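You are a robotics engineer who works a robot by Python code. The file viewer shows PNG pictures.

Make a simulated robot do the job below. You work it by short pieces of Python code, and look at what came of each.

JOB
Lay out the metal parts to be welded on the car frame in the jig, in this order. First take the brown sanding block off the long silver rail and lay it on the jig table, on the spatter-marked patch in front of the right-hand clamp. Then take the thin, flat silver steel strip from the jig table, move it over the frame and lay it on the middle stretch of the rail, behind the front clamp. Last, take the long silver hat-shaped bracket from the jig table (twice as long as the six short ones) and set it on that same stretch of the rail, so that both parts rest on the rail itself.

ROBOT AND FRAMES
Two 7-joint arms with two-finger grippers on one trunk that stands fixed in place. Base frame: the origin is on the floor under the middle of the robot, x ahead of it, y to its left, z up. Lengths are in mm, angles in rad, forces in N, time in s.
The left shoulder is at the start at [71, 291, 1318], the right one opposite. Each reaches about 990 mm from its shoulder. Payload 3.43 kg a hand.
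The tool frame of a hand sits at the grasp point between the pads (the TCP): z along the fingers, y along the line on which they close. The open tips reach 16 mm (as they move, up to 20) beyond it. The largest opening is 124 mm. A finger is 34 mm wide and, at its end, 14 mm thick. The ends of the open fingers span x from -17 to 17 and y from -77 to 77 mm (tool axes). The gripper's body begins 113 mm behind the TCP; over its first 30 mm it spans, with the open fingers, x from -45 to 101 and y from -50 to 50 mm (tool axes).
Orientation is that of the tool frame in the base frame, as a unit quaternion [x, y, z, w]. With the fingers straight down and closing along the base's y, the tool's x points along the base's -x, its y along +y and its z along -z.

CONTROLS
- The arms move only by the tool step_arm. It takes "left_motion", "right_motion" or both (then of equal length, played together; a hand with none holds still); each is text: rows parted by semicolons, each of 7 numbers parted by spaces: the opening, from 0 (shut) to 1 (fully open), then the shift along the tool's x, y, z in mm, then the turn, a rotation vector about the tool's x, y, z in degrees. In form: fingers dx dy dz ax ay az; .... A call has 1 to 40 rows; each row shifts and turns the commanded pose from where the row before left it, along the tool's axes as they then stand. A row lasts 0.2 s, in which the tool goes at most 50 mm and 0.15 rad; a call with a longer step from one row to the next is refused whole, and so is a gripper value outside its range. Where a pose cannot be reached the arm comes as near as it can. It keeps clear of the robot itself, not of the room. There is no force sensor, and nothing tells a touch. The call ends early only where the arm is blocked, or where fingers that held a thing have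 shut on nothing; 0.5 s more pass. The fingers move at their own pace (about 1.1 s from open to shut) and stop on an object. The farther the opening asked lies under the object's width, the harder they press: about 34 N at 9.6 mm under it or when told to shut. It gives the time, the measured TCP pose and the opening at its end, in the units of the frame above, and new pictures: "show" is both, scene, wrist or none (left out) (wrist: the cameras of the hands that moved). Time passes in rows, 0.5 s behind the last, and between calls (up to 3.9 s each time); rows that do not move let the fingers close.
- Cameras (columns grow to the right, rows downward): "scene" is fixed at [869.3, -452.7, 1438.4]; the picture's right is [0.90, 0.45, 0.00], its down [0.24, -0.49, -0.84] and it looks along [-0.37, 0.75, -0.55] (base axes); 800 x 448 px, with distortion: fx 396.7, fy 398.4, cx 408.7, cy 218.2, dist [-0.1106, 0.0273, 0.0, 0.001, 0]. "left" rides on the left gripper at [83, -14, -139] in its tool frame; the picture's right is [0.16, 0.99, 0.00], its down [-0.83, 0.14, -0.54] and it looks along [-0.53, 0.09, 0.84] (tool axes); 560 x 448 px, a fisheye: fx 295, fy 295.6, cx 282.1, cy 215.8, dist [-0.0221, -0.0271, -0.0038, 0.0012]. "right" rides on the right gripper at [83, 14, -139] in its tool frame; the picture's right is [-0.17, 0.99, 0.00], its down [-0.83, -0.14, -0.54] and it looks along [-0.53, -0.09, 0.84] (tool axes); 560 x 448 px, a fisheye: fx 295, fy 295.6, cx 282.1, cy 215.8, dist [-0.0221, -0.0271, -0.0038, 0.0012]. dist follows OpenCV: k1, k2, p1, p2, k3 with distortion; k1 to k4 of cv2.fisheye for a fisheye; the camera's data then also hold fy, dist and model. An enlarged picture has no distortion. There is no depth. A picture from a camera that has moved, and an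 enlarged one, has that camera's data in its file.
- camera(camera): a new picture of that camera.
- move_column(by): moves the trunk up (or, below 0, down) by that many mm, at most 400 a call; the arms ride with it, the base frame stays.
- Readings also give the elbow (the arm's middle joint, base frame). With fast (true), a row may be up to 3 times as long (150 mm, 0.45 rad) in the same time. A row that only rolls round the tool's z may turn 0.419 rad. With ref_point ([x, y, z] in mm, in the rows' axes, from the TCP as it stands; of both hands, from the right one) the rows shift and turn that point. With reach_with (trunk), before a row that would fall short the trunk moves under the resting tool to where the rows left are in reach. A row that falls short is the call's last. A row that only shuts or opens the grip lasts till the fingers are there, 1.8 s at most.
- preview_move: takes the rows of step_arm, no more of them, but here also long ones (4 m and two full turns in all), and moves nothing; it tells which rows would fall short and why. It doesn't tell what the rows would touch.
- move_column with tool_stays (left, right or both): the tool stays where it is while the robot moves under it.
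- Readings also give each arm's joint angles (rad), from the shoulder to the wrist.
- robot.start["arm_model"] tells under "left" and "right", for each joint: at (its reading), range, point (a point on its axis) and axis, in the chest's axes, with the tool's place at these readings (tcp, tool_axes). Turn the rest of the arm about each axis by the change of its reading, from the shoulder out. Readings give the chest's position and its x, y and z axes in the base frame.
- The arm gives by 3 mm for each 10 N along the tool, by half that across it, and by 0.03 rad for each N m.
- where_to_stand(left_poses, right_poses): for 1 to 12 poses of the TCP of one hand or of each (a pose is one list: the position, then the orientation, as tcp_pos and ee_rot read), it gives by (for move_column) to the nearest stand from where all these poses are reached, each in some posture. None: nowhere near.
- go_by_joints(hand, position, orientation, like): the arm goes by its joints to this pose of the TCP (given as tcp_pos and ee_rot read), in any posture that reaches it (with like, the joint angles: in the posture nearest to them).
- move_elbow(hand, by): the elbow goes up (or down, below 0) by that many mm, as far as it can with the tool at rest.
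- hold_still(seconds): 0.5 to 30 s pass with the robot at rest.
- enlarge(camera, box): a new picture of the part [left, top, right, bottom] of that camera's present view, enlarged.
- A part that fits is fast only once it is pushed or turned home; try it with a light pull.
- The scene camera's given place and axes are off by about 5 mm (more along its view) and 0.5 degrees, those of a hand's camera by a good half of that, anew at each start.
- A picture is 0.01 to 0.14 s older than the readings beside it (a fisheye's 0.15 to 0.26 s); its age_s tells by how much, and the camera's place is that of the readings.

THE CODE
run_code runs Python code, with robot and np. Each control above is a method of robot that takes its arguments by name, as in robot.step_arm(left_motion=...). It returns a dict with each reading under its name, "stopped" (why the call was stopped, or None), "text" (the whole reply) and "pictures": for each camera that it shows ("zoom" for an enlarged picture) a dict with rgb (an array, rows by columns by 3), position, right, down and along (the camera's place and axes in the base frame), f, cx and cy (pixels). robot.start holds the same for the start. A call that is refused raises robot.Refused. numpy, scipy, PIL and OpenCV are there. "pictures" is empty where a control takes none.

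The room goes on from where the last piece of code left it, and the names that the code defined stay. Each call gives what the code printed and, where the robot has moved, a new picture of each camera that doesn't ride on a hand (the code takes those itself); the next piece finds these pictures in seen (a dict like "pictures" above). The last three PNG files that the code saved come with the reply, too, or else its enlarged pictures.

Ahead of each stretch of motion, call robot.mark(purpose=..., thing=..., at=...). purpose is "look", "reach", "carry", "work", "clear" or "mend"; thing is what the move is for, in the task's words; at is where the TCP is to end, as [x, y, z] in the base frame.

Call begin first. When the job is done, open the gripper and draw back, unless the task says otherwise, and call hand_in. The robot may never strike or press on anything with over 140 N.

Request:
begin()

```text
The code runs in /workdir/runs/start0.
clock: 0.0
left_tcp_pos: [374.7, 581.1, 1225.2]
left_ee_rot: [-0.002, 1.0, 0.0, 0.0]
left_finger_gap: 123.8
left_joint angles: [0.524, 2.222, 0.019, 1.946, -1.398, 0.639, 1.984]
left_elbow: [86.4, 598.3, 1554.0]
right_tcp_pos: [426.3, 69.2, 1238.5]
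right_ee_rot: [0.0, 1.0, 0.001, 0.001]
right_finger_gap: 123.9
right_joint angles: [2.684, -0.115, -1.6, 1.557, -1.459, 0.66, -3.011]
right_elbow: [367.3, -215.7, 1553.2]
trunk travel left (down, up): [-472.0, 119.0]
chest position: [53.0, -0.3, 1327.3]
chest axes: [[0.9016, 0.0004, -0.4326], [-0.0004, 1.0, 0.0], [0.4326, 0.0002, 0.9016]]
at 0 s; pictures: scene
```

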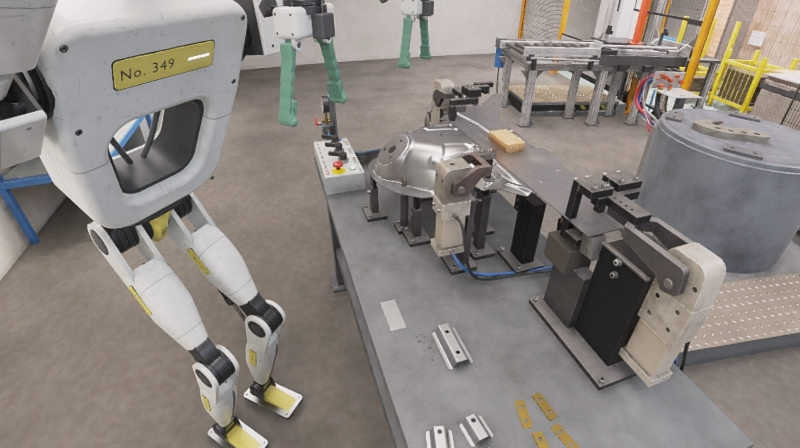

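```python
import numpy as np, cv2
from PIL import Image
print(robot.start.keys())
print(robot.start['text'])
print(robot.start['arm_model'])
for k,v in robot.start['pictures'].items():
    print(k,{a:b for a,b in v.items() if a!='rgb'})
def sv(p,name,s=1):
    im=Image.fromarray(p['rgb'] if isinstance(p,dict) else p)
    if s!=1: im=im.resize((int(im.width*s),int(im.height*s)),Image.LANCZOS)
    im.save(name)
L0=robot.camera(camera='left')['pictures']['left']
R0=robot.camera(camera='right')['pictures']['right']
S0=robot.camera(camera='scene')['pictures']['scene']
for v in (L0,R0,S0): print({a:b for a,b in v.items() if a!='rgb'})
sv(L0,'L0.png',2);sv(R0,'R0.png',2);sv(S0,'S0.png',2)
```

```text
dict_keys(['stopped', 'text', 'clock', 'left_tcp_pos', 'left_ee_rot', 'left_finger_gap', 'left_joint angles', 'left_elbow', 'right_tcp_pos', 'right_ee_rot', 'right_finger_gap', 'right_joint angles', 'right_elbow', 'trunk travel left (down, up)', 'chest position', 'chest axes', 'pictures', 'arm_model'])
clock: 0.0
left_tcp_pos: [374.7, 581.1, 1225.2]
left_ee_rot: [-0.002, 1.0, 0.0, 0.0]
left_finger_gap: 123.8
left_joint angles: [0.524, 2.222, 0.019, 1.946, -1.398, 0.639, 1.984]
left_elbow: [86.4, 598.3, 1554.0]
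right_tcp_pos: [426.3, 69.2, 1238.5]
right_ee_rot: [0.0, 1.0, 0.001, 0.001]
right_finger_gap: 123.9
right_joint angles: [2.684, -0.115, -1.6, 1.557, -1.459, 0.66, -3.011]
right_elbow: [367.3, -215.7, 1553.2]
trunk travel left (down, up): [-472.0, 119.0]
chest position: [53.0, -0.3, 1327.3]
chest axes: [[0.9016, 0.0004, -0.4326], [-0.0004, 1.0, 0.0], [0.4326, 0.0002, 0.9016]]
{'left': {'at': [0.5229, 2.22215, 0.01902, 1.94691, -1.39871, 0.63844, 1.98514], 'range': [[-1.15192, 2.96706], [-0.40143, 2.56563], [-2.56563, 2.56563], [0.03491, 2.51327], [-1.46608, 1.46608], [-2.00713, 2.00713], [-3.00197, 3.00197]], 'point': [[20.0, 216.1, 0.0], [20.0, 291.0, 0.0], [-14.9, 382.8, 60.6], [-68.9, 596.6, 218.6], [182.3, 537.0, 318.3], [227.5, 580.8, 268.5], [251.3, 580.7, 218.9]], 'axis': [[0.0, -1.0, 0.0], [0.8664, 0.0, 0.4994], [0.3027, -0.7953, -0.5252], [0.4136, 0.6061, -0.6794], [-0.0338, -0.7355, -0.6767], [-0.8255, 0.4022, -0.3959], [-0.4322, 0.0005, 0.9018]], 'slides': [False, False, False, False, False, False, False], 'tcp': [333.4, 580.6, 47.5], 'tool_axes': [[-0.9018, -0.0005, -0.4322], [-0.0002, 1.0, -0.0007], [0.4322, -0.0005, -0.9018]]}, 'right': {'at': [2.68501, -0.11537, -1.60117, 1.55771, -1.45997, 0.66026, -3.00999], 'range': [[-1.15192, 2.96706], [-0.40143, 2.56563], [-2.56563, 2.56563], [0.03491, 2.51327], [-1.46608, 1.46608], [-2.00713, 2.00713], [-3.00197, 3.00197]], 'point': [[20.0, -216.0, 0.0], [20.0, -291.0, 0.0], [70.6, -277.7, 102.9], [187.8, -214.8, 339.3], [197.0, 61.9, 339.1], [268.5, 68.3, 303.3], [292.4, 68.3, 253.8]], 'axis': [[0.0, -1.0, 0.0], [0.8976, 0.0, -0.4409], [0.438, 0.1151, 0.8916], [-0.8987, 0.0301, 0.4376], [0.4382, 0.1021, 0.893], [-0.1171, 0.9915, -0.0559], [0.4352, 0.0006, -0.9004]], 'slides': [False, False, False, False, False, False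, False], 'tcp': [375.1, 68.4, 82.7], 'tool_axes': [[-0.9004, 0.0015, -0.4352], [0.0011, 1.0, 0.0012], [0.4352, 0.0006, -0.9004]]}}
scene {'position': array([ 869.3, -452.7, 1438.4]), 'right': array([0.8955, 0.4451, 0.    ]), 'down': array([ 0.2436, -0.4901, -0.8369]), 'along': array([-0.3726,  0.7495, -0.5473]), 'f': 396.7, 'cx': 408.7, 'cy': 218.2, 'fy': 398.4, 'dist': array([-0.1106,  0.0273,  0.    ,  0.001 ,  0.    ]), 'model': 'radial', 'age_s': 0.105}
right {'position': array([ 342.7,   81.6, 1376.5]), 'right': array([1.655e-01, 9.862e-01, 4.000e-04]), 'down': array([ 0.8289, -0.1394,  0.5417]), 'along': array([ 0.5342, -0.0893, -0.8406]), 'f': 295.0, 'cx': 282.1, 'cy': 215.8, 'fy': 295.6, 'dist': array([-0.0221, -0.0271, -0.0038,  0.0012]), 'model': 'fisheye', 'age_s': 0.157}
left {'position': array([ 293.4,  566.9, 1364. ]), 'right': array([-0.1668,  0.986 ,  0.    ]), 'down': array([0.8304, 0.1405, 0.5391]), 'along': array([ 0.5316,  0.0899, -0.8422]), 'f': 295.0, 'cx': 282.1, 'cy': 215.8, 'fy': 295.6, 'dist': array([-0.0221, -0.0271, -0.0038,  0.0012]), 'model': 'fisheye', 'age_s': 0.223}
{'position': array([ 293.4,  566.9, 1364. ]), 'right': array([-0.1668,  0.986 ,  0.    ]), 'down': array([0.8304, 0.1405, 0.5391]), 'along': array([ 0.5316,  0.0899, -0.8422]), 'f': 295.0, 'cx': 282.1, 'cy': 215.8, 'fy': 295.6, 'dist': array([-0.0221, -0.0271, -0.0038,  0.0012]), 'model': 'fisheye', 'age_s': 0.223}
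{'position': array([ 342.7,   81.6, 1376.5]), 'right': array([1.655e-01, 9.862e-01, 4.000e-04]), 'down': array([ 0.8289, -0.1394,  0.5417]), 'along': array([ 0.5342, -0.0893, -0.8406]), 'f': 295.0, 'cx': 282.1, 'cy': 215.8, 'fy': 295.6, 'dist': array([-0.0221, -0.0271, -0.0038,  0.0012]), 'model': 'fisheye', 'age_s': 0.157}
{'position': array([ 869.3, -452.7, 1438.4]), 'right': array([0.8955, 0.4451, 0.    ]), 'down': array([ 0.2436, -0.4901, -0.8369]), 'along': array([-0.3726,  0.7495, -0.5473]), 'f': 396.7, 'cx': 408.7, 'cy': 218.2, 'fy': 398.4, 'dist': array([-0.1106,  0.0273,  0.    ,  0.001 ,  0.    ]), 'model': 'radial', 'age_s': 0.105}
at 0 s; pictures: L0.png, R0.png, S0.png
```

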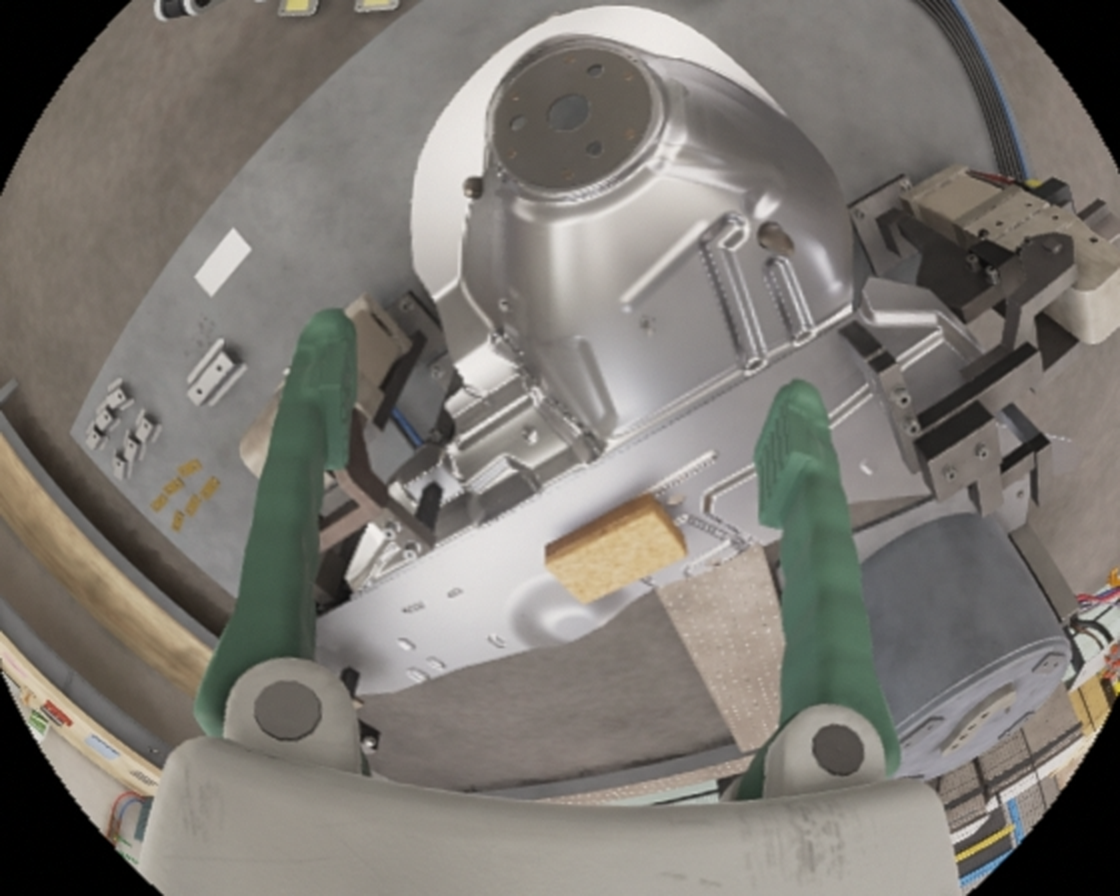

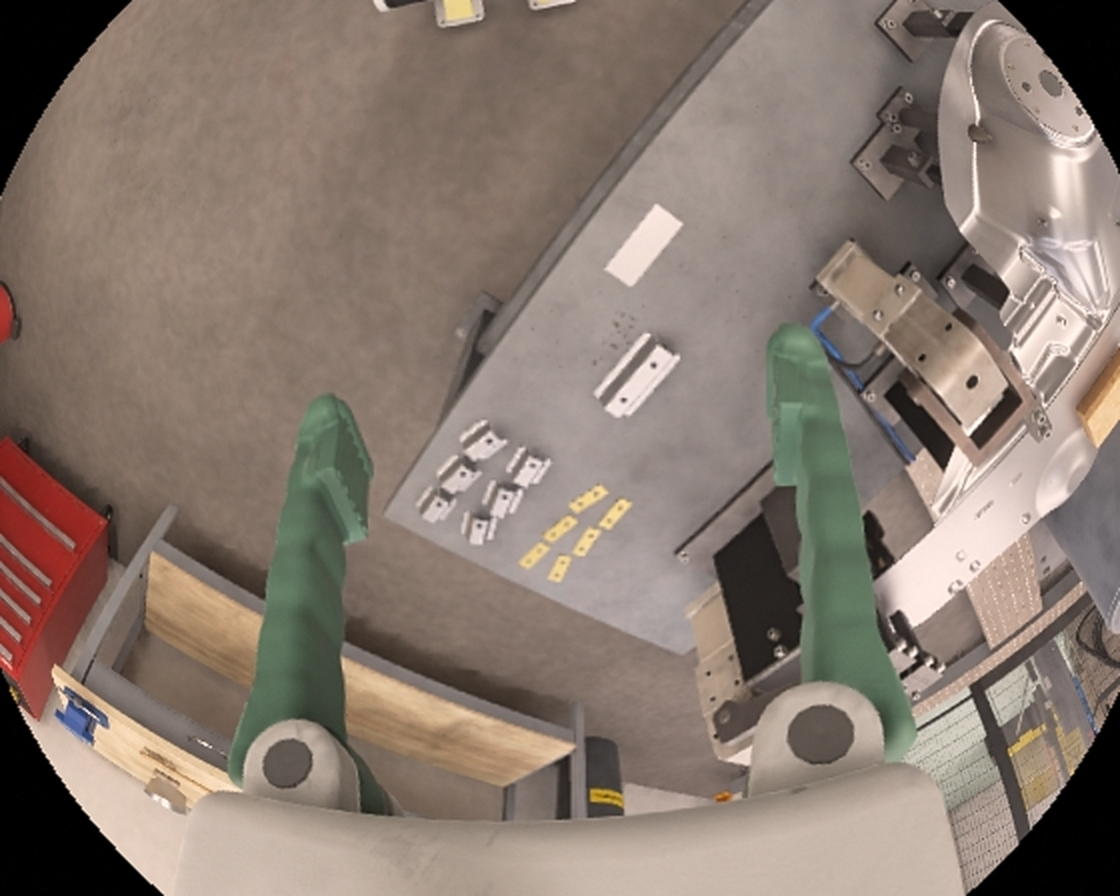

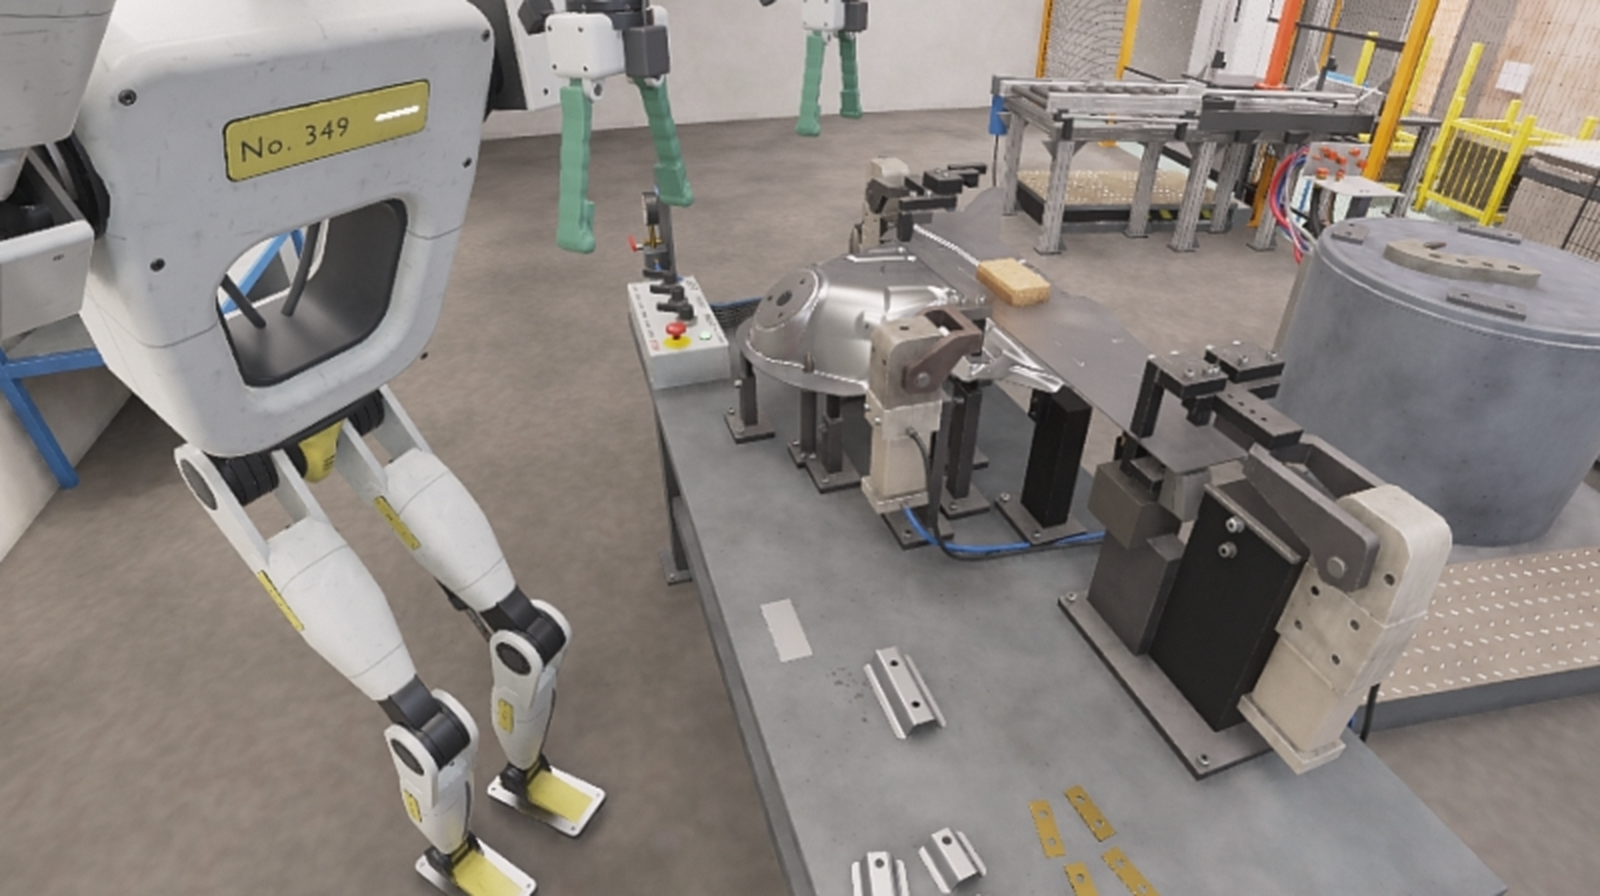

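```python
def zoom(cam,box,name=None,s=1):
    r=robot.enlarge(camera=cam,box=box)
    p=r['pictures']['zoom']
    if name: sv(p,name,s)
    return p
zS1=zoom('scene',[360,280,510,390],'zS1.png')
zR1=zoom('right',[270,90,390,220],'zR1.png')
zL1=zoom('left',[60,105,170,215],'zL1.png')
for v in (zS1,zR1,zL1): print(v['rgb'].shape,{a:b for a,b in v.items() if a!='rgb'})
```

```text
(448, 800, 3) {'position': array([ 869.3, -452.7, 1438.4]), 'right': array([0.8955, 0.4451, 0.    ]), 'down': array([ 0.2436, -0.4901, -0.8369]), 'along': array([-0.3726,  0.7495, -0.5473]), 'f': 1558.6, 'cx': 293.6, 'cy': -242.7, 'age_s': 0.105}
(560, 560, 3) {'position': array([ 342.7,   81.6, 1376.5]), 'right': array([1.655e-01, 9.862e-01, 4.000e-04]), 'down': array([ 0.8289, -0.1394,  0.5417]), 'along': array([ 0.5342, -0.0893, -0.8406]), 'f': 1125.8, 'cx': 70.9, 'cy': 543.0, 'age_s': 0.157}
(560, 560, 3) {'position': array([ 293.4,  566.9, 1364. ]), 'right': array([-0.1668,  0.986 ,  0.    ]), 'down': array([0.8304, 0.1405, 0.5391]), 'along': array([ 0.5316,  0.0899, -0.8422]), 'f': 847.7, 'cx': 899.7, 'cy': 505.1, 'age_s': 0.223}
at 0 s; pictures: zS1.png, zR1.png, zL1.png
```

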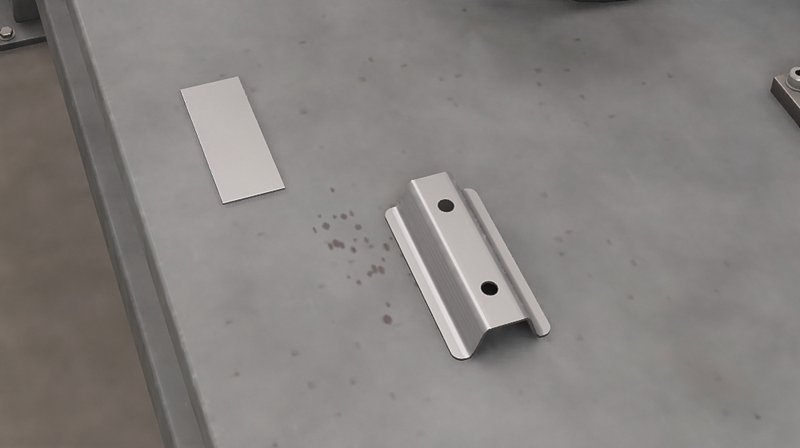

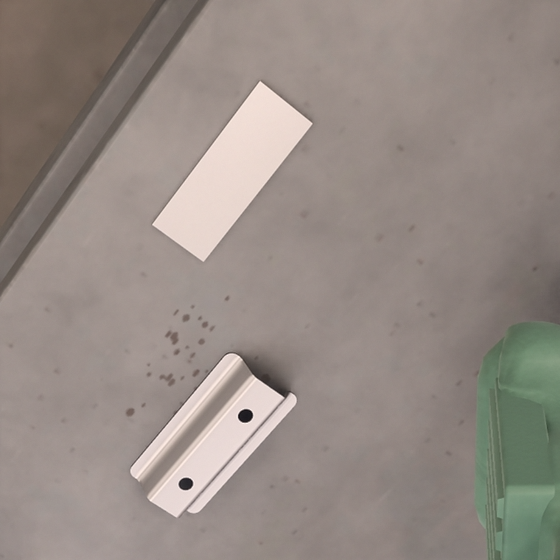

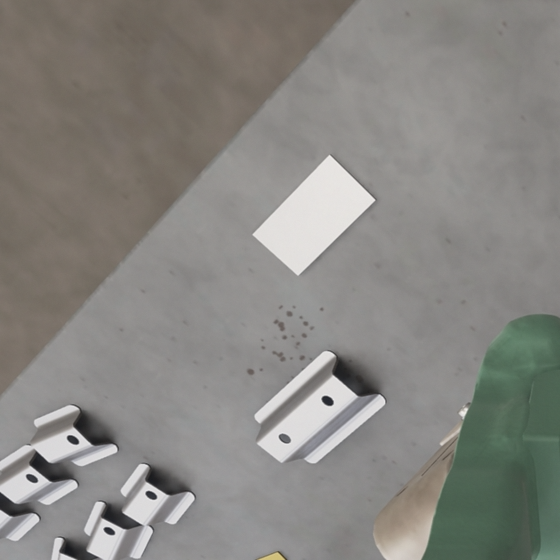

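```python
def ray(p,uv):
    u,v=uv
    if 'dist' in p and p.get('model')=='fisheye':
        K=np.array([[p['f'],0,p['cx']],[0,p['fy'],p['cy']],[0,0,1.]])
        x,y=cv2.fisheye.undistortPoints(np.array([[[u,v]]],float),K,np.array(p['dist'],float))[0,0]
    elif 'dist' in p:
        K=np.array([[p['f'],0,p['cx']],[0,p['fy'],p['cy']],[0,0,1.]])
        x,y=cv2.undistortPointsIter(np.array([[[u,v]]],float),K,np.array(p['dist'],float),None,None,(3,100,1e-9))[0,0]
    else:
        x=(u-p['cx'])/p['f'];y=(v-p['cy'])/p.get('fy',p['f'])
    d=p['right']*x+p['down']*y+p['along']
    return np.array(p['position'],float),d/np.linalg.norm(d)
def tri(*obs):
    A=np.zeros((3,3));b=np.zeros(3);rs=[]
    for p,uv in obs:
        o,d=ray(p,uv);M=np.eye(3)-np.outer(d,d);A+=M;b+=M@o;rs.append((o,d))
    X=np.linalg.solve(A,b)
    return X,[round(float(np.linalg.norm(np.cross(X-o,d))),1) for o,d in rs]
def onz(p,uv,z):
    o,d=ray(p,uv);return o+d*(z-o[2])/d[2]
def proj(p,X):
    X=np.atleast_2d(np.array(X,float))-p['position']
    c=np.stack([X@p['right'],X@p['down'],X@p['along']],1)
    if 'dist' in p:
        K=np.array([[p['f'],0,p['cx']],[0,p['fy'],p['cy']],[0,0,1.]])
        if p['model']=='fisheye':
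            return cv2.fisheye.projectPoints(c[None],np.zeros(3),np.zeros(3),K,np.array(p['dist'],float))[0].reshape(-1,2)
        return cv2.projectPoints(c,np.zeros(3),np.zeros(3),K,np.array(p['dist'],float))[0].reshape(-1,2)
    return np.stack([c[:,0]/c[:,2]*p['f']+p['cx'],c[:,1]/c[:,2]*p.get('fy',p['f'])+p['cy']],1)
np.set_printoptions(precision=1,suppress=True)
sS=[(180.5,90),(238,77),(285,187.5),(223,203)]
sR=[(260,81),(312,123),(203.5,261),(152.5,225)]
sL=[(330,155),(375,200.5),(298,275),(253,234.5)]
for a,b,c in zip(sS,sR,sL):
    print('strip',tri((zS1,a),(zR1,b),(zL1,c)),tri((zS1,a),(zR1,b)),tri((zL1,c),(zR1,b)))
for a,b,c in [((446,205.5),(245.5,416),(327.5,401)),((489.5,288),(186,484),(285,438.5)),((387,319.5),(130.5,412),(250.5,371.5))]:
    print('holes/spot',tri((zS1,a),(zR1,b),(zL1,c)),tri((zS1,a),(zR1,b)),tri((zL1,c),(zR1,b)))
zS2=zoom('scene',[450,105,584,180],'zS2.png')
zL2=zoom('left',[250,215,370,335],'zL2.png')
zR2=zoom('right',[460,150,560,290],'zR2.png')
```

```text
strip (array([481.1, 169.4, 699.9]), [3.5, 4.0, 3.6]) (array([481.6, 165. , 707.5]), [1.0, 1.0]) (array([484.8, 167.7, 690.2]), [1.1, 1.1])
strip (array([509. , 197. , 699.8]), [3.6, 3.7, 3.4]) (array([509.1, 192.5, 706.9]), [1.1, 1.1]) (array([513. , 195.8, 690.8]), [0.9, 0.9])
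strip (array([579. , 127.2, 700.2]), [3.7, 4.3, 3.9]) (array([578.7, 122.9, 707.7]), [1.4, 1.4]) (array([584.5, 124.9, 690.1]), [1.5, 1.5])
strip (array([551.4,  99.3, 700.6]), [3.9, 4.6, 4.2]) (array([551.4,  95.1, 708.6]), [1.4, 1.4]) (array([556.9,  96.4, 689.3]), [1.5, 1.5])
holes/spot (array([677.8, 142. , 720.5]), [4.4, 4.6, 4.2]) (array([676.5, 137.3, 727.9]), [2.0, 2.0]) (array([685.4, 140. , 710.5]), [1.6, 1.6])
holes/spot (array([721.1,  98.7, 720.7]), [4.6, 5.1, 4.6]) (array([719.4,  94.1, 728.5]), [2.2, 2.2]) (array([730.1,  95.9, 709.7]), [1.9, 1.9])
holes/spot (array([672.7,  69. , 699.8]), [4.3, 4.9, 4.5]) (array([671.6,  64.8, 707.7]), [2.0, 2.0]) (array([680.7,  65.5, 688.3]), [1.9, 1.9])
at 0 s; pictures: zS2.png, zL2.png, zR2.png
```

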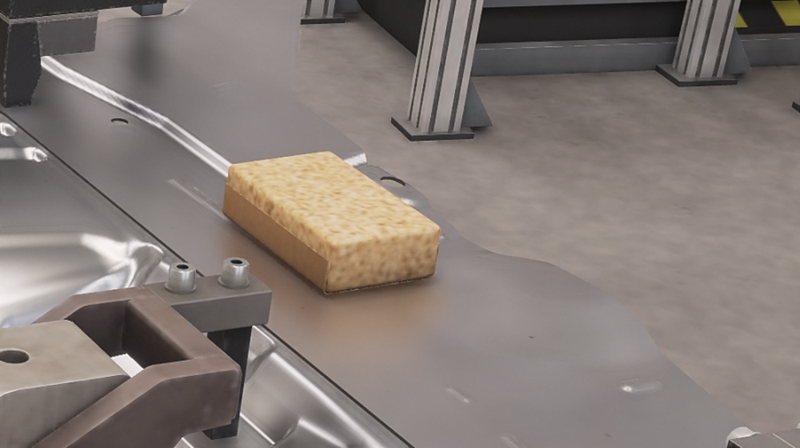

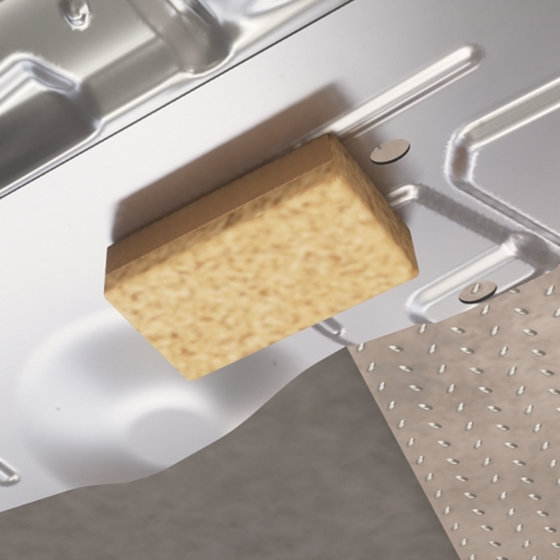

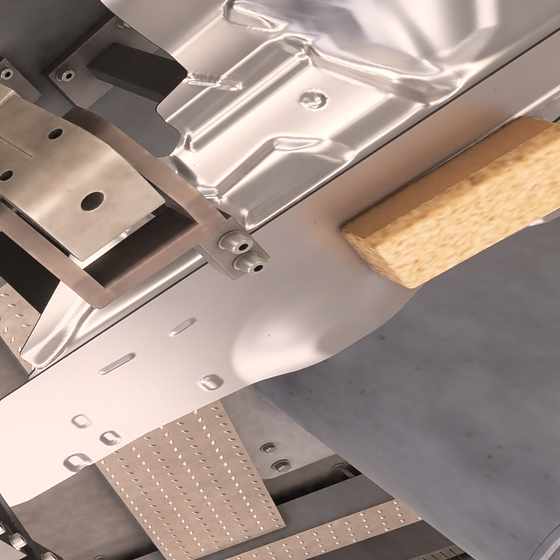

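```python
for n,o in [('blk top near-left(back)',((zS2,(230,164)),(zL2,(338,169)))),
 ('blk top far-left',((zS2,(331,151)),(zL2,(418,274)))),
 ('blk top far-right',((zS2,(440,226)),(zL2,(191,381)))),
 ('blk top near-right',((zS2,(331,246)),(zL2,(104,293)))),
 ('blk bot near-right',((zS2,(326,294)),(zL2,(108,246)),(zR2,(341,228)))),
 ('blk bot near-left',((zS2,(223,213)),(zL2,(329,133)),(zR2,(523,116)))),
 ('bolt1',((zS2,(183,267)),(zR2,(243,247)))),
 ('bolt2',((zS2,(237,261)),(zR2,(257.5,267.5)))),
 ('hole',((zS2,(392,181)),(zL2,(477,293)))),
 ('dot',((zS2,(531,337)),(zL2,(58,409)))),
 ('emb',((zS2,(638,386)),(zR2,(210,382)))),
 ]:
    print(n,tri(*o))
zS3=zoom('scene',[420,60,680,260],'zS3.png',1.6)
zL3=zoom('left',[140,190,320,370],'zL3.png',1.8)
zL4=zoom('left',[260,130,480,350],'zL4.png',1.8)
```

```text
blk top near-left(back) (array([ 579.1,  686.8, 1004.2]), [1.6, 1.6])
blk top far-left (array([ 622.7,  729.5, 1005.7]), [3.3, 3.3])
blk top far-right (array([ 697.8,  653. , 1005.4]), [3.8, 3.8])
blk top near-right (array([ 655.1,  609.5, 1003.1]), [4.1, 4.1])
blk bot near-right (array([656.4, 610.5, 978.3]), [4.9, 2.1, 3.1])
blk bot near-left (array([581. , 685.9, 979.9]), [4.9, 2.5, 2.6])
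bolt1 (array([ 617. ,  477.4, 1035.3]), [2.8, 2.8])
bolt2 (array([ 636.5,  494.4, 1035.2]), [2.5, 2.5])
hole (array([650.6, 767.7, 981.4]), [4.3, 4.3])
dot (array([756.5, 602.8, 978.7]), [4.2, 4.2])
emb (array([809.2, 572.4, 978.6]), [4.1, 4.1])
at 0 s; pictures: zS3.png, zL3.png, zL4.png
```

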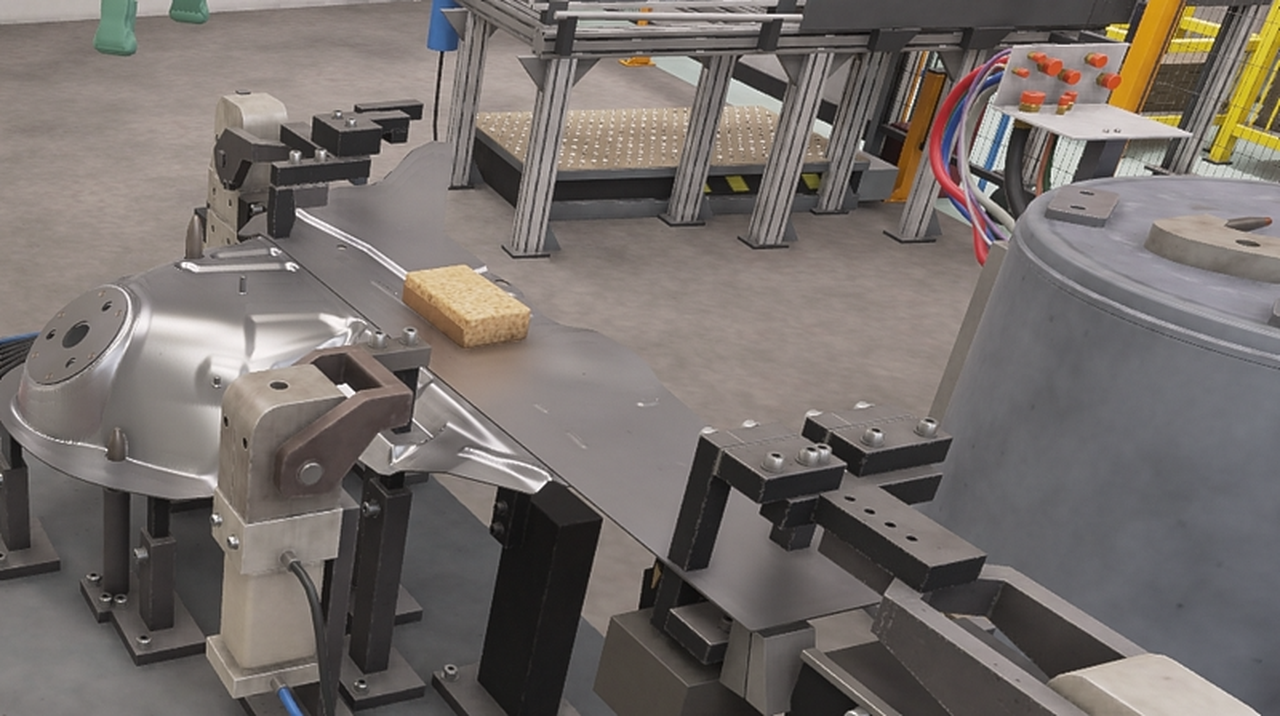

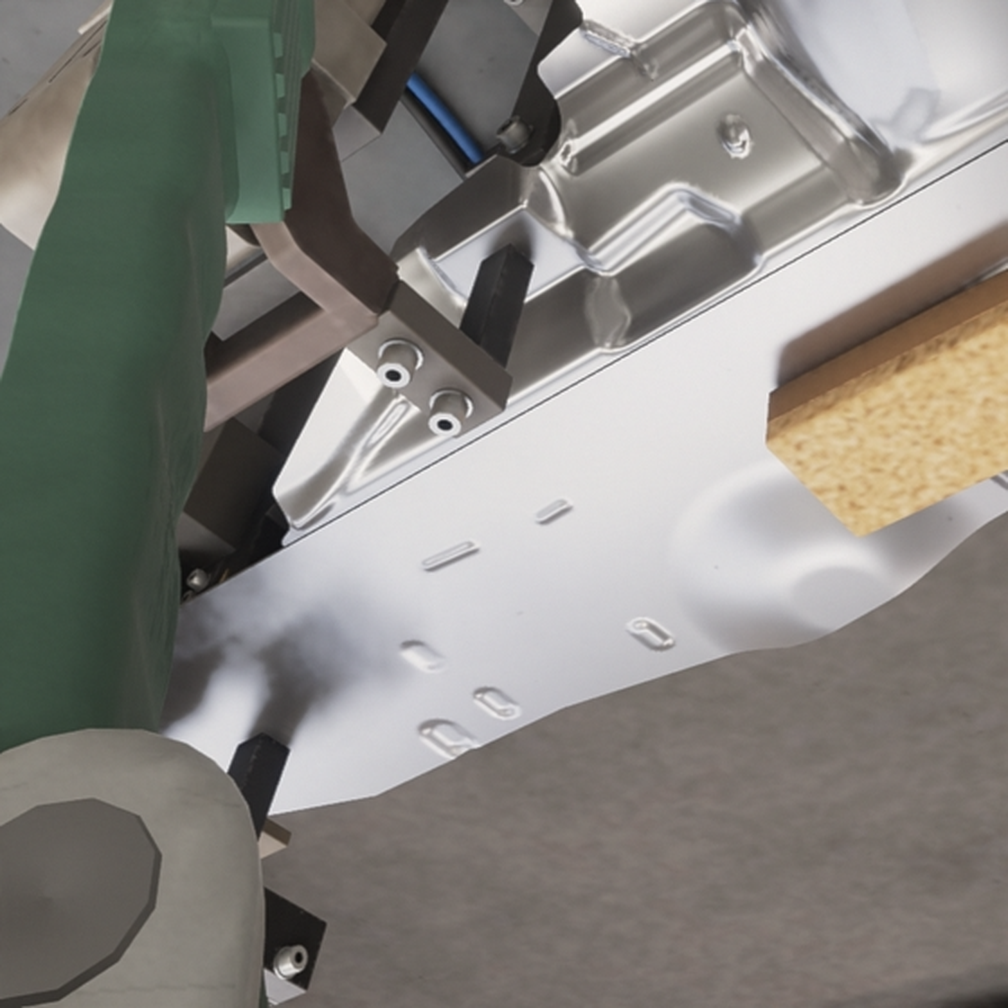

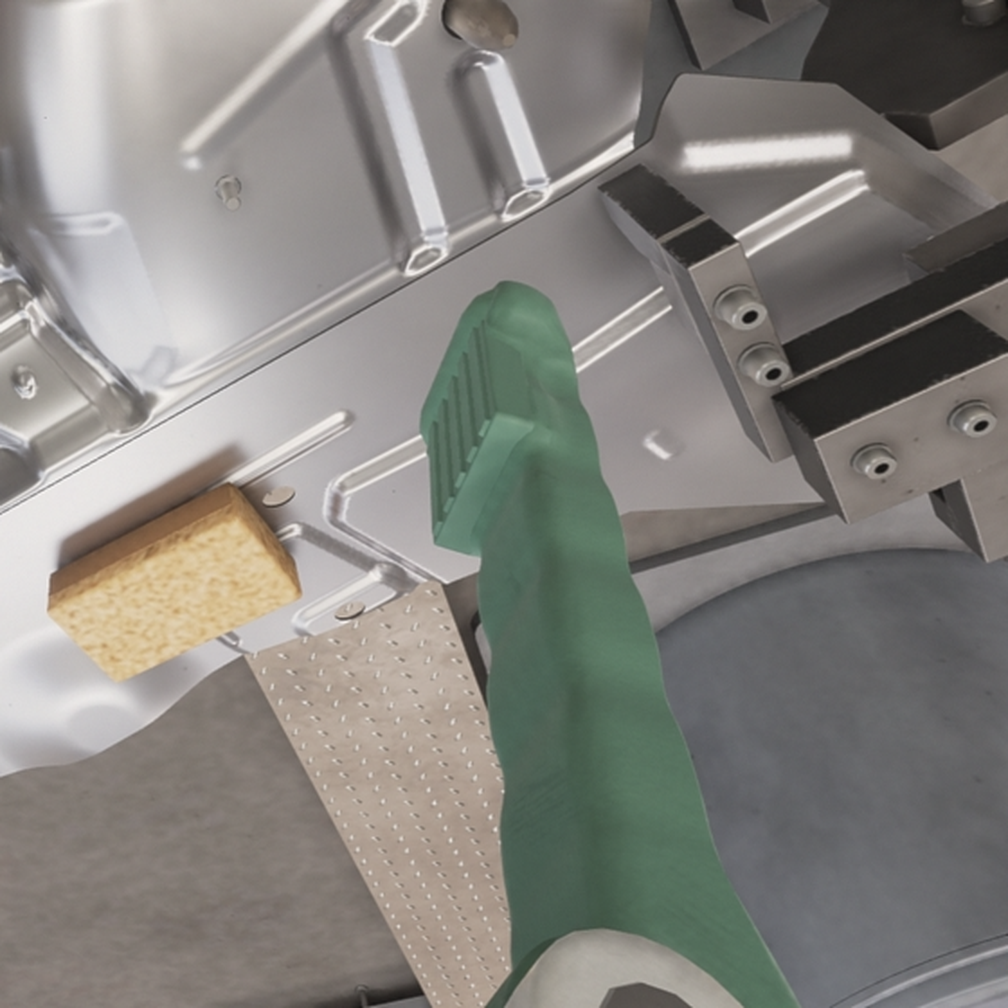

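```python
from scipy.spatial.transform import Rotation as Rot
from scipy.optimize import least_squares
for p in (zS1,zS2,zS3,S0): p['cam']='S'
for p in (zL1,zL2,zL3,zL4,L0): p['cam']='L'
for p in (zR1,zR2,R0): p['cam']='R'
CAL={'S':np.zeros(6),'L':np.zeros(6),'R':np.zeros(6)}
def cor(p,cal=None):
    c=(cal or CAL)[p['cam']]
    M=np.stack([p['right'],p['down'],p['along']],1)
    U,_,Vt=np.linalg.svd(M);M=U@Vt
    q=dict(p);q['position']=p['position']+M@c[:3]
    M2=M@Rot.from_rotvec(np.radians(c[3:])).as_matrix()
    q['right'],q['down'],q['along']=M2[:,0],M2[:,1],M2[:,2]
    return q
OBS={}
for i,(a,b,c) in enumerate(zip(sS,sR,sL)): OBS['strip%d'%i]=[(zS1,a),(zR1,b),(zL1,c)]
OBS['hole0']=[(zS1,(446,205.5)),(zR1,(245.5,416)),(zL1,(327.5,401))]
OBS['hole1']=[(zS1,(489.5,288)),(zR1,(186,484)),(zL1,(285,438.5))]
OBS['spot']=[(zS1,(387,319.5)),(zR1,(130.5,412)),(zL1,(250.5,371.5))]
OBS['bnr']=[(zS2,(326,294)),(zL2,(108,246)),(zR2,(341,228))]
OBS['bnl']=[(zS2,(223,213)),(zL2,(329,133)),(zR2,(523,116))]
OBS['bolt1']=[(zS2,(183,267)),(zR2,(243,247)),(zL3,(394/1.8,375/1.8))]
OBS['bolt2']=[(zS2,(237,261)),(zR2,(257.5,267.5)),(zL3,(444/1.8,425/1.8))]
OBS['rhole']=[(zS2,(392,181)),(zL2,(477,293))]
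OBS['dot']=[(zS2,(531,337)),(zL2,(58,409))]
def BA(OBS,extra=None,verbose=True):
    names=list(OBS)
    X0=np.concatenate([tri(*[(cor(p),uv) for p,uv in OBS[n]])[0] for n in names])
    def unpack(x): return {'S':x[:6],'L':x[6:12],'R':x[12:18]},dict(zip(names,x[18:].reshape(-1,3)))
    def res(x):
        cal,P=unpack(x);r=[cal['S']/np.array([4,4,6,.4,.4,.4]),cal['L']/np.array([2.2,2.2,3,.22,.22,.22]),cal['R']/np.array([2.2,2.2,3,.22,.22,.22])]
        cache={}
        for n in names:
            for p,uv in OBS[n]:
                if id(p) not in cache: cache[id(p)]=cor(p,cal)
                r.append((proj(cache[id(p)],P[n])[0]-uv)/p.get('sig',1.0))
        if extra: r.append(np.array(extra(cal,P)))
        return np.concatenate(r)
    s=least_squares(res,np.concatenate([CAL['S'],CAL['L'],CAL['R'],X0]),loss='soft_l1',f_scale=2)
    cal,P=unpack(s.x)
    cov=np.linalg.inv(s.jac.T@s.jac);sd=np.sqrt(np.diag(cov))
    if verbose:
        with np.printoptions(precision=2): print(cal,s.cost)
        for i,n in enumerate(names): print(n,P[n],'sd',sd[18+3*i:21+3*i],[round(float(np.linalg.norm(proj(cor(p,cal),P[n])[0]-uv)),1) for p,uv in OBS[n]])
    return cal,P
CAL,P=BA(OBS)
eu=np.array([1,-1,0])/2**.5; ev=np.array([1,1,0])/2**.5; ez=np.array([0,0,1.])
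def J(u,v,z): return eu*u+ev*v+ez*z
def toJ(X): return np.array([X@eu,X@ev,X[2]])
def ortho(p,z,u0,u1,v0,v1,s=1.5,grid=50):
    us=np.arange(u0,u1,1/s);vs=np.arange(v1,v0,-1/s)
    U,V=np.meshgrid(us,vs)
    X=U[...,None]*eu+V[...,None]*ev+z*ez
    uv=proj(cor(p),X.reshape(-1,3)).reshape(U.shape+(2,)).astype(np.float32)
    im=cv2.remap(np.ascontiguousarray(p['rgb']),uv[...,0],uv[...,1],cv2.INTER_CUBIC)
    if grid:
        ov=im.copy()
        for u in range(int(np.ceil(u0/grid))*grid,int(u1),grid):
            cv2.line(ov,(int((u-u0)*s),0),(int((u-u0)*s),im.shape[0]),(0,255,255),1)
        for v in range(int(np.ceil(v0/grid))*grid,int(v1),grid):
            cv2.line(ov,(0,int((v1-v)*s)),(im.shape[1],int((v1-v)*s)),(0,255,255),1)
        im=cv2.addWeighted(im,.75,ov,.25,0)
        for u in range(int(np.ceil(u0/grid))*grid,int(u1),grid):
            cv2.putText(im,str(u),(int((u-u0)*s)+2,12),0,.4,(255,255,0),1)
        for v in range(int(np.ceil(v0/grid))*grid,int(v1),grid):
            cv2.putText(im,str(v),(2,int((v1-v)*s)-2),0,.4,(255,255,0),1)
    return im
for n in P: print(n,toJ(P[n]))
sv(np.vstack([ortho(L0,978,-500,600,700,1100,1.2),ortho(zS3,978,-500,600,700,1100,1.2)]),'o1.png')
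sv(np.vstack([ortho(zL3,978,-150,400,770,1040,2),ortho(zR2,978,-150,400,770,1040,2)]),'o2.png')
sv(np.vstack([ortho(zR1,700,180,520,400,640,2.5,20),ortho(zS1,700,180,520,400,640,2.5,20)]),'o3.png')
```

```text
{'S': array([ 0.23,  1.11, -7.74,  0.25,  0.08, -0.47]), 'L': array([-1.47, -0.28, -0.84, -0.04, -0.23, -0.12]), 'R': array([ 2.5 , -0.74,  0.07,  0.19,  0.04,  0.08])} 7.012720741084826
strip0 [480.9 169.8 703.8] sd [2.7 2.6 4.6] [0.2, 0.2, 0.0]
strip1 [508.7 197.4 703.8] sd [2.7 2.6 4.6] [0.3, 0.4, 0.3]
strip2 [578.8 127.7 703.6] sd [2.9 2.7 4.6] [0.4, 0.1, 0.4]
strip3 [551.3  99.9 703.8] sd [2.8 2.8 4.5] [0.2, 0.3, 0.3]
hole0 [677.5 142.5 723.8] sd [3.2 2.7 4.4] [0.1, 0.1, 0.2]
hole1 [721.   99.3 723.5] sd [3.3 2.8 4.5] [0.2, 0.3, 0.3]
spot [672.7  69.5 702.5] sd [3.2 2.9 4.6] [0.1, 0.2, 0.2]
bnr [654.5 608.6 983.5] sd [3.  2.8 3.3] [0.8, 0.8, 1.3]
bnl [579.2 683.  985.7] sd [2.8 3.2 3.5] [0.5, 0.2, 0.4]
bolt1 [ 616.1  480.4 1038.2] sd [2.6 2.3 2.9] [0.2, 0.3, 0.3]
bolt2 [ 635.8  497.1 1038.4] sd [2.7 2.4 2.9] [0.7, 1.1, 0.2]
rhole [649.4 763.9 988.6] sd [3.2 3.7 3.7] [0.0, 0.0]
dot [756.1 600.7 984.9] sd [3.4 2.9 3.3] [0.4, 0.4]
strip0 [220.  460.1 703.8]
strip1 [220.1 499.3 703.8]
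strip2 [319.  499.6 703.6]
strip3 [319.2 460.5 703.8]
hole0 [378.3 579.9 723.8]
hole1 [439.6 580.1 723.5]
spot [426.5 524.9 702.5]
bnr [ 32.5 893.2 983.5]
bnl [-73.3 892.5 985.7]
bolt1 [  96.   775.4 1038.2]
bolt2 [  98.1  801.1 1038.4]
rhole [-80.9 999.4 988.6]
dot [109.8 959.4 984.9]
at 0 s; pictures: o1.png, o2.png, o3.png
```

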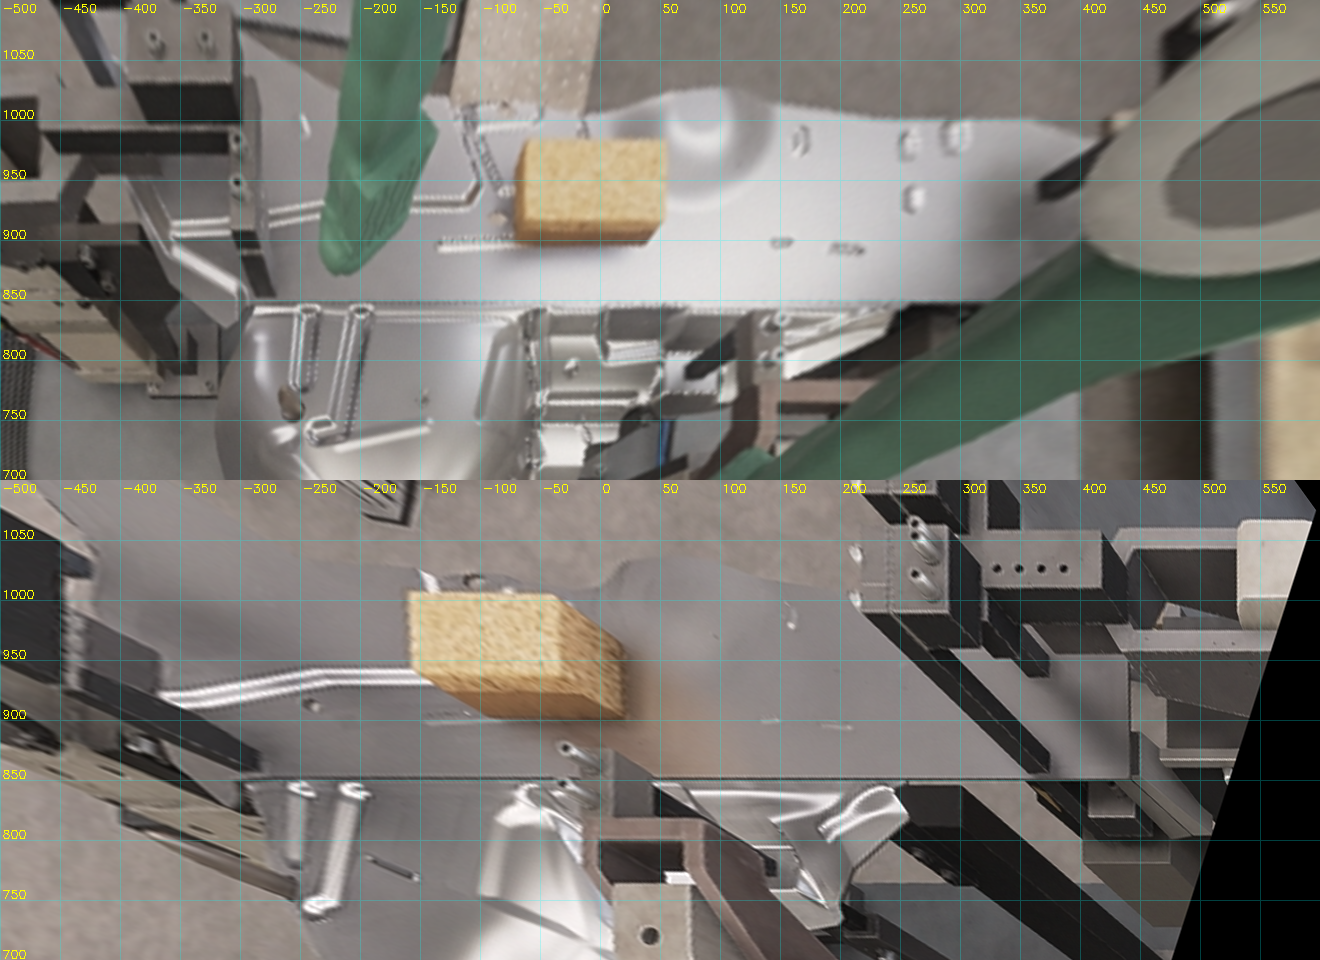

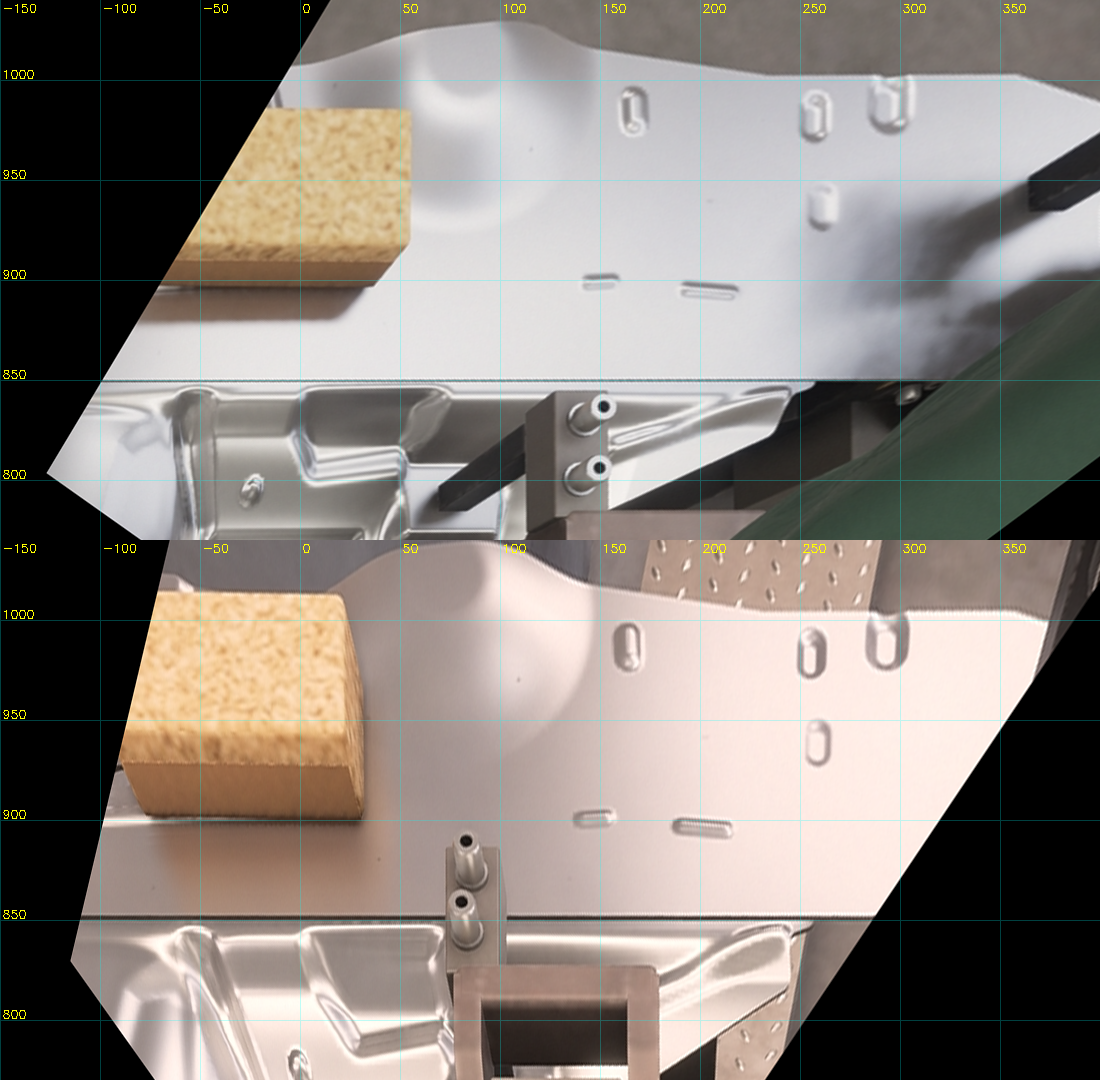

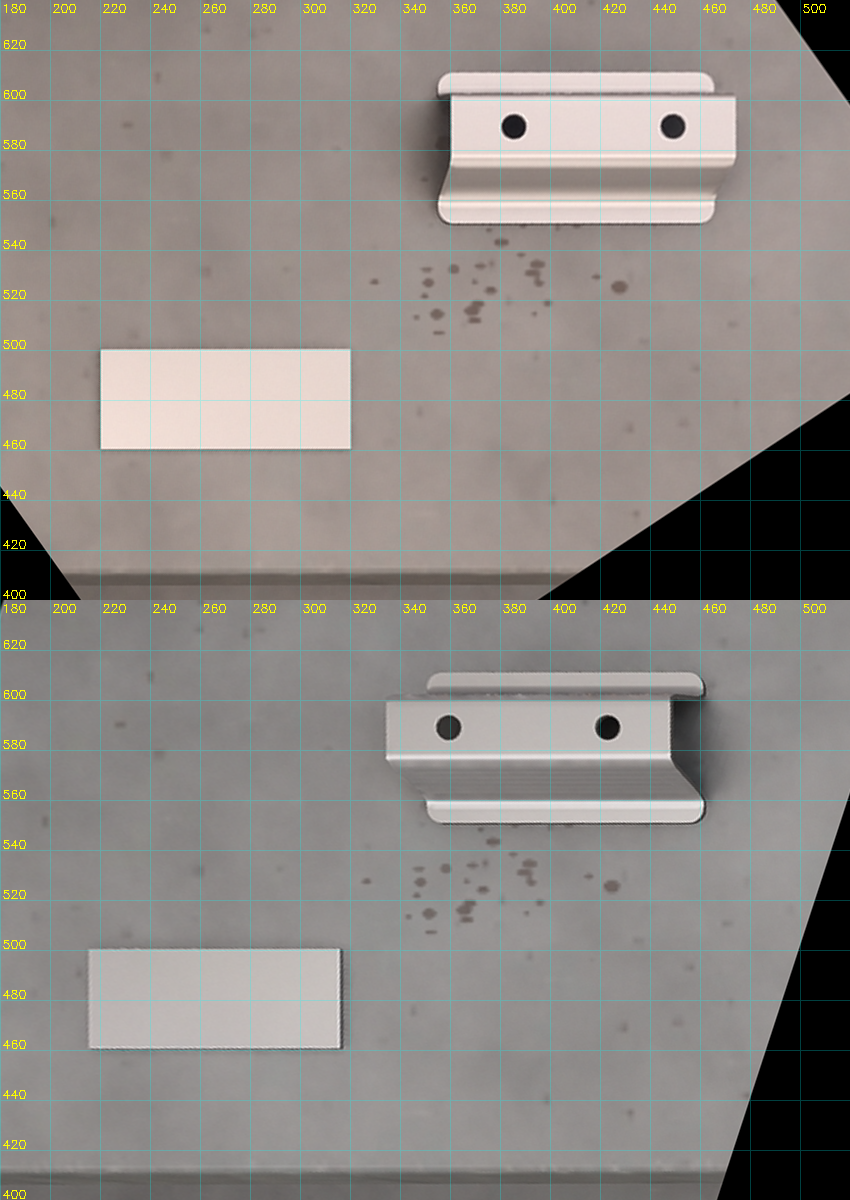

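```python
zS4=zoom('scene',[250,0,380,135],'zS4.png',1.6);zS4['cam']='S'
zS5=zoom('scene',[360,0,494,75],'zS5.png',1.6);zS5['cam']='S'
zS6=zoom('scene',[250,60,384,135],'zS6.png',1.6);zS6['cam']='S'
```

```text
at 0 s; pictures: zS4.png, zS5.png, zS6.png
```

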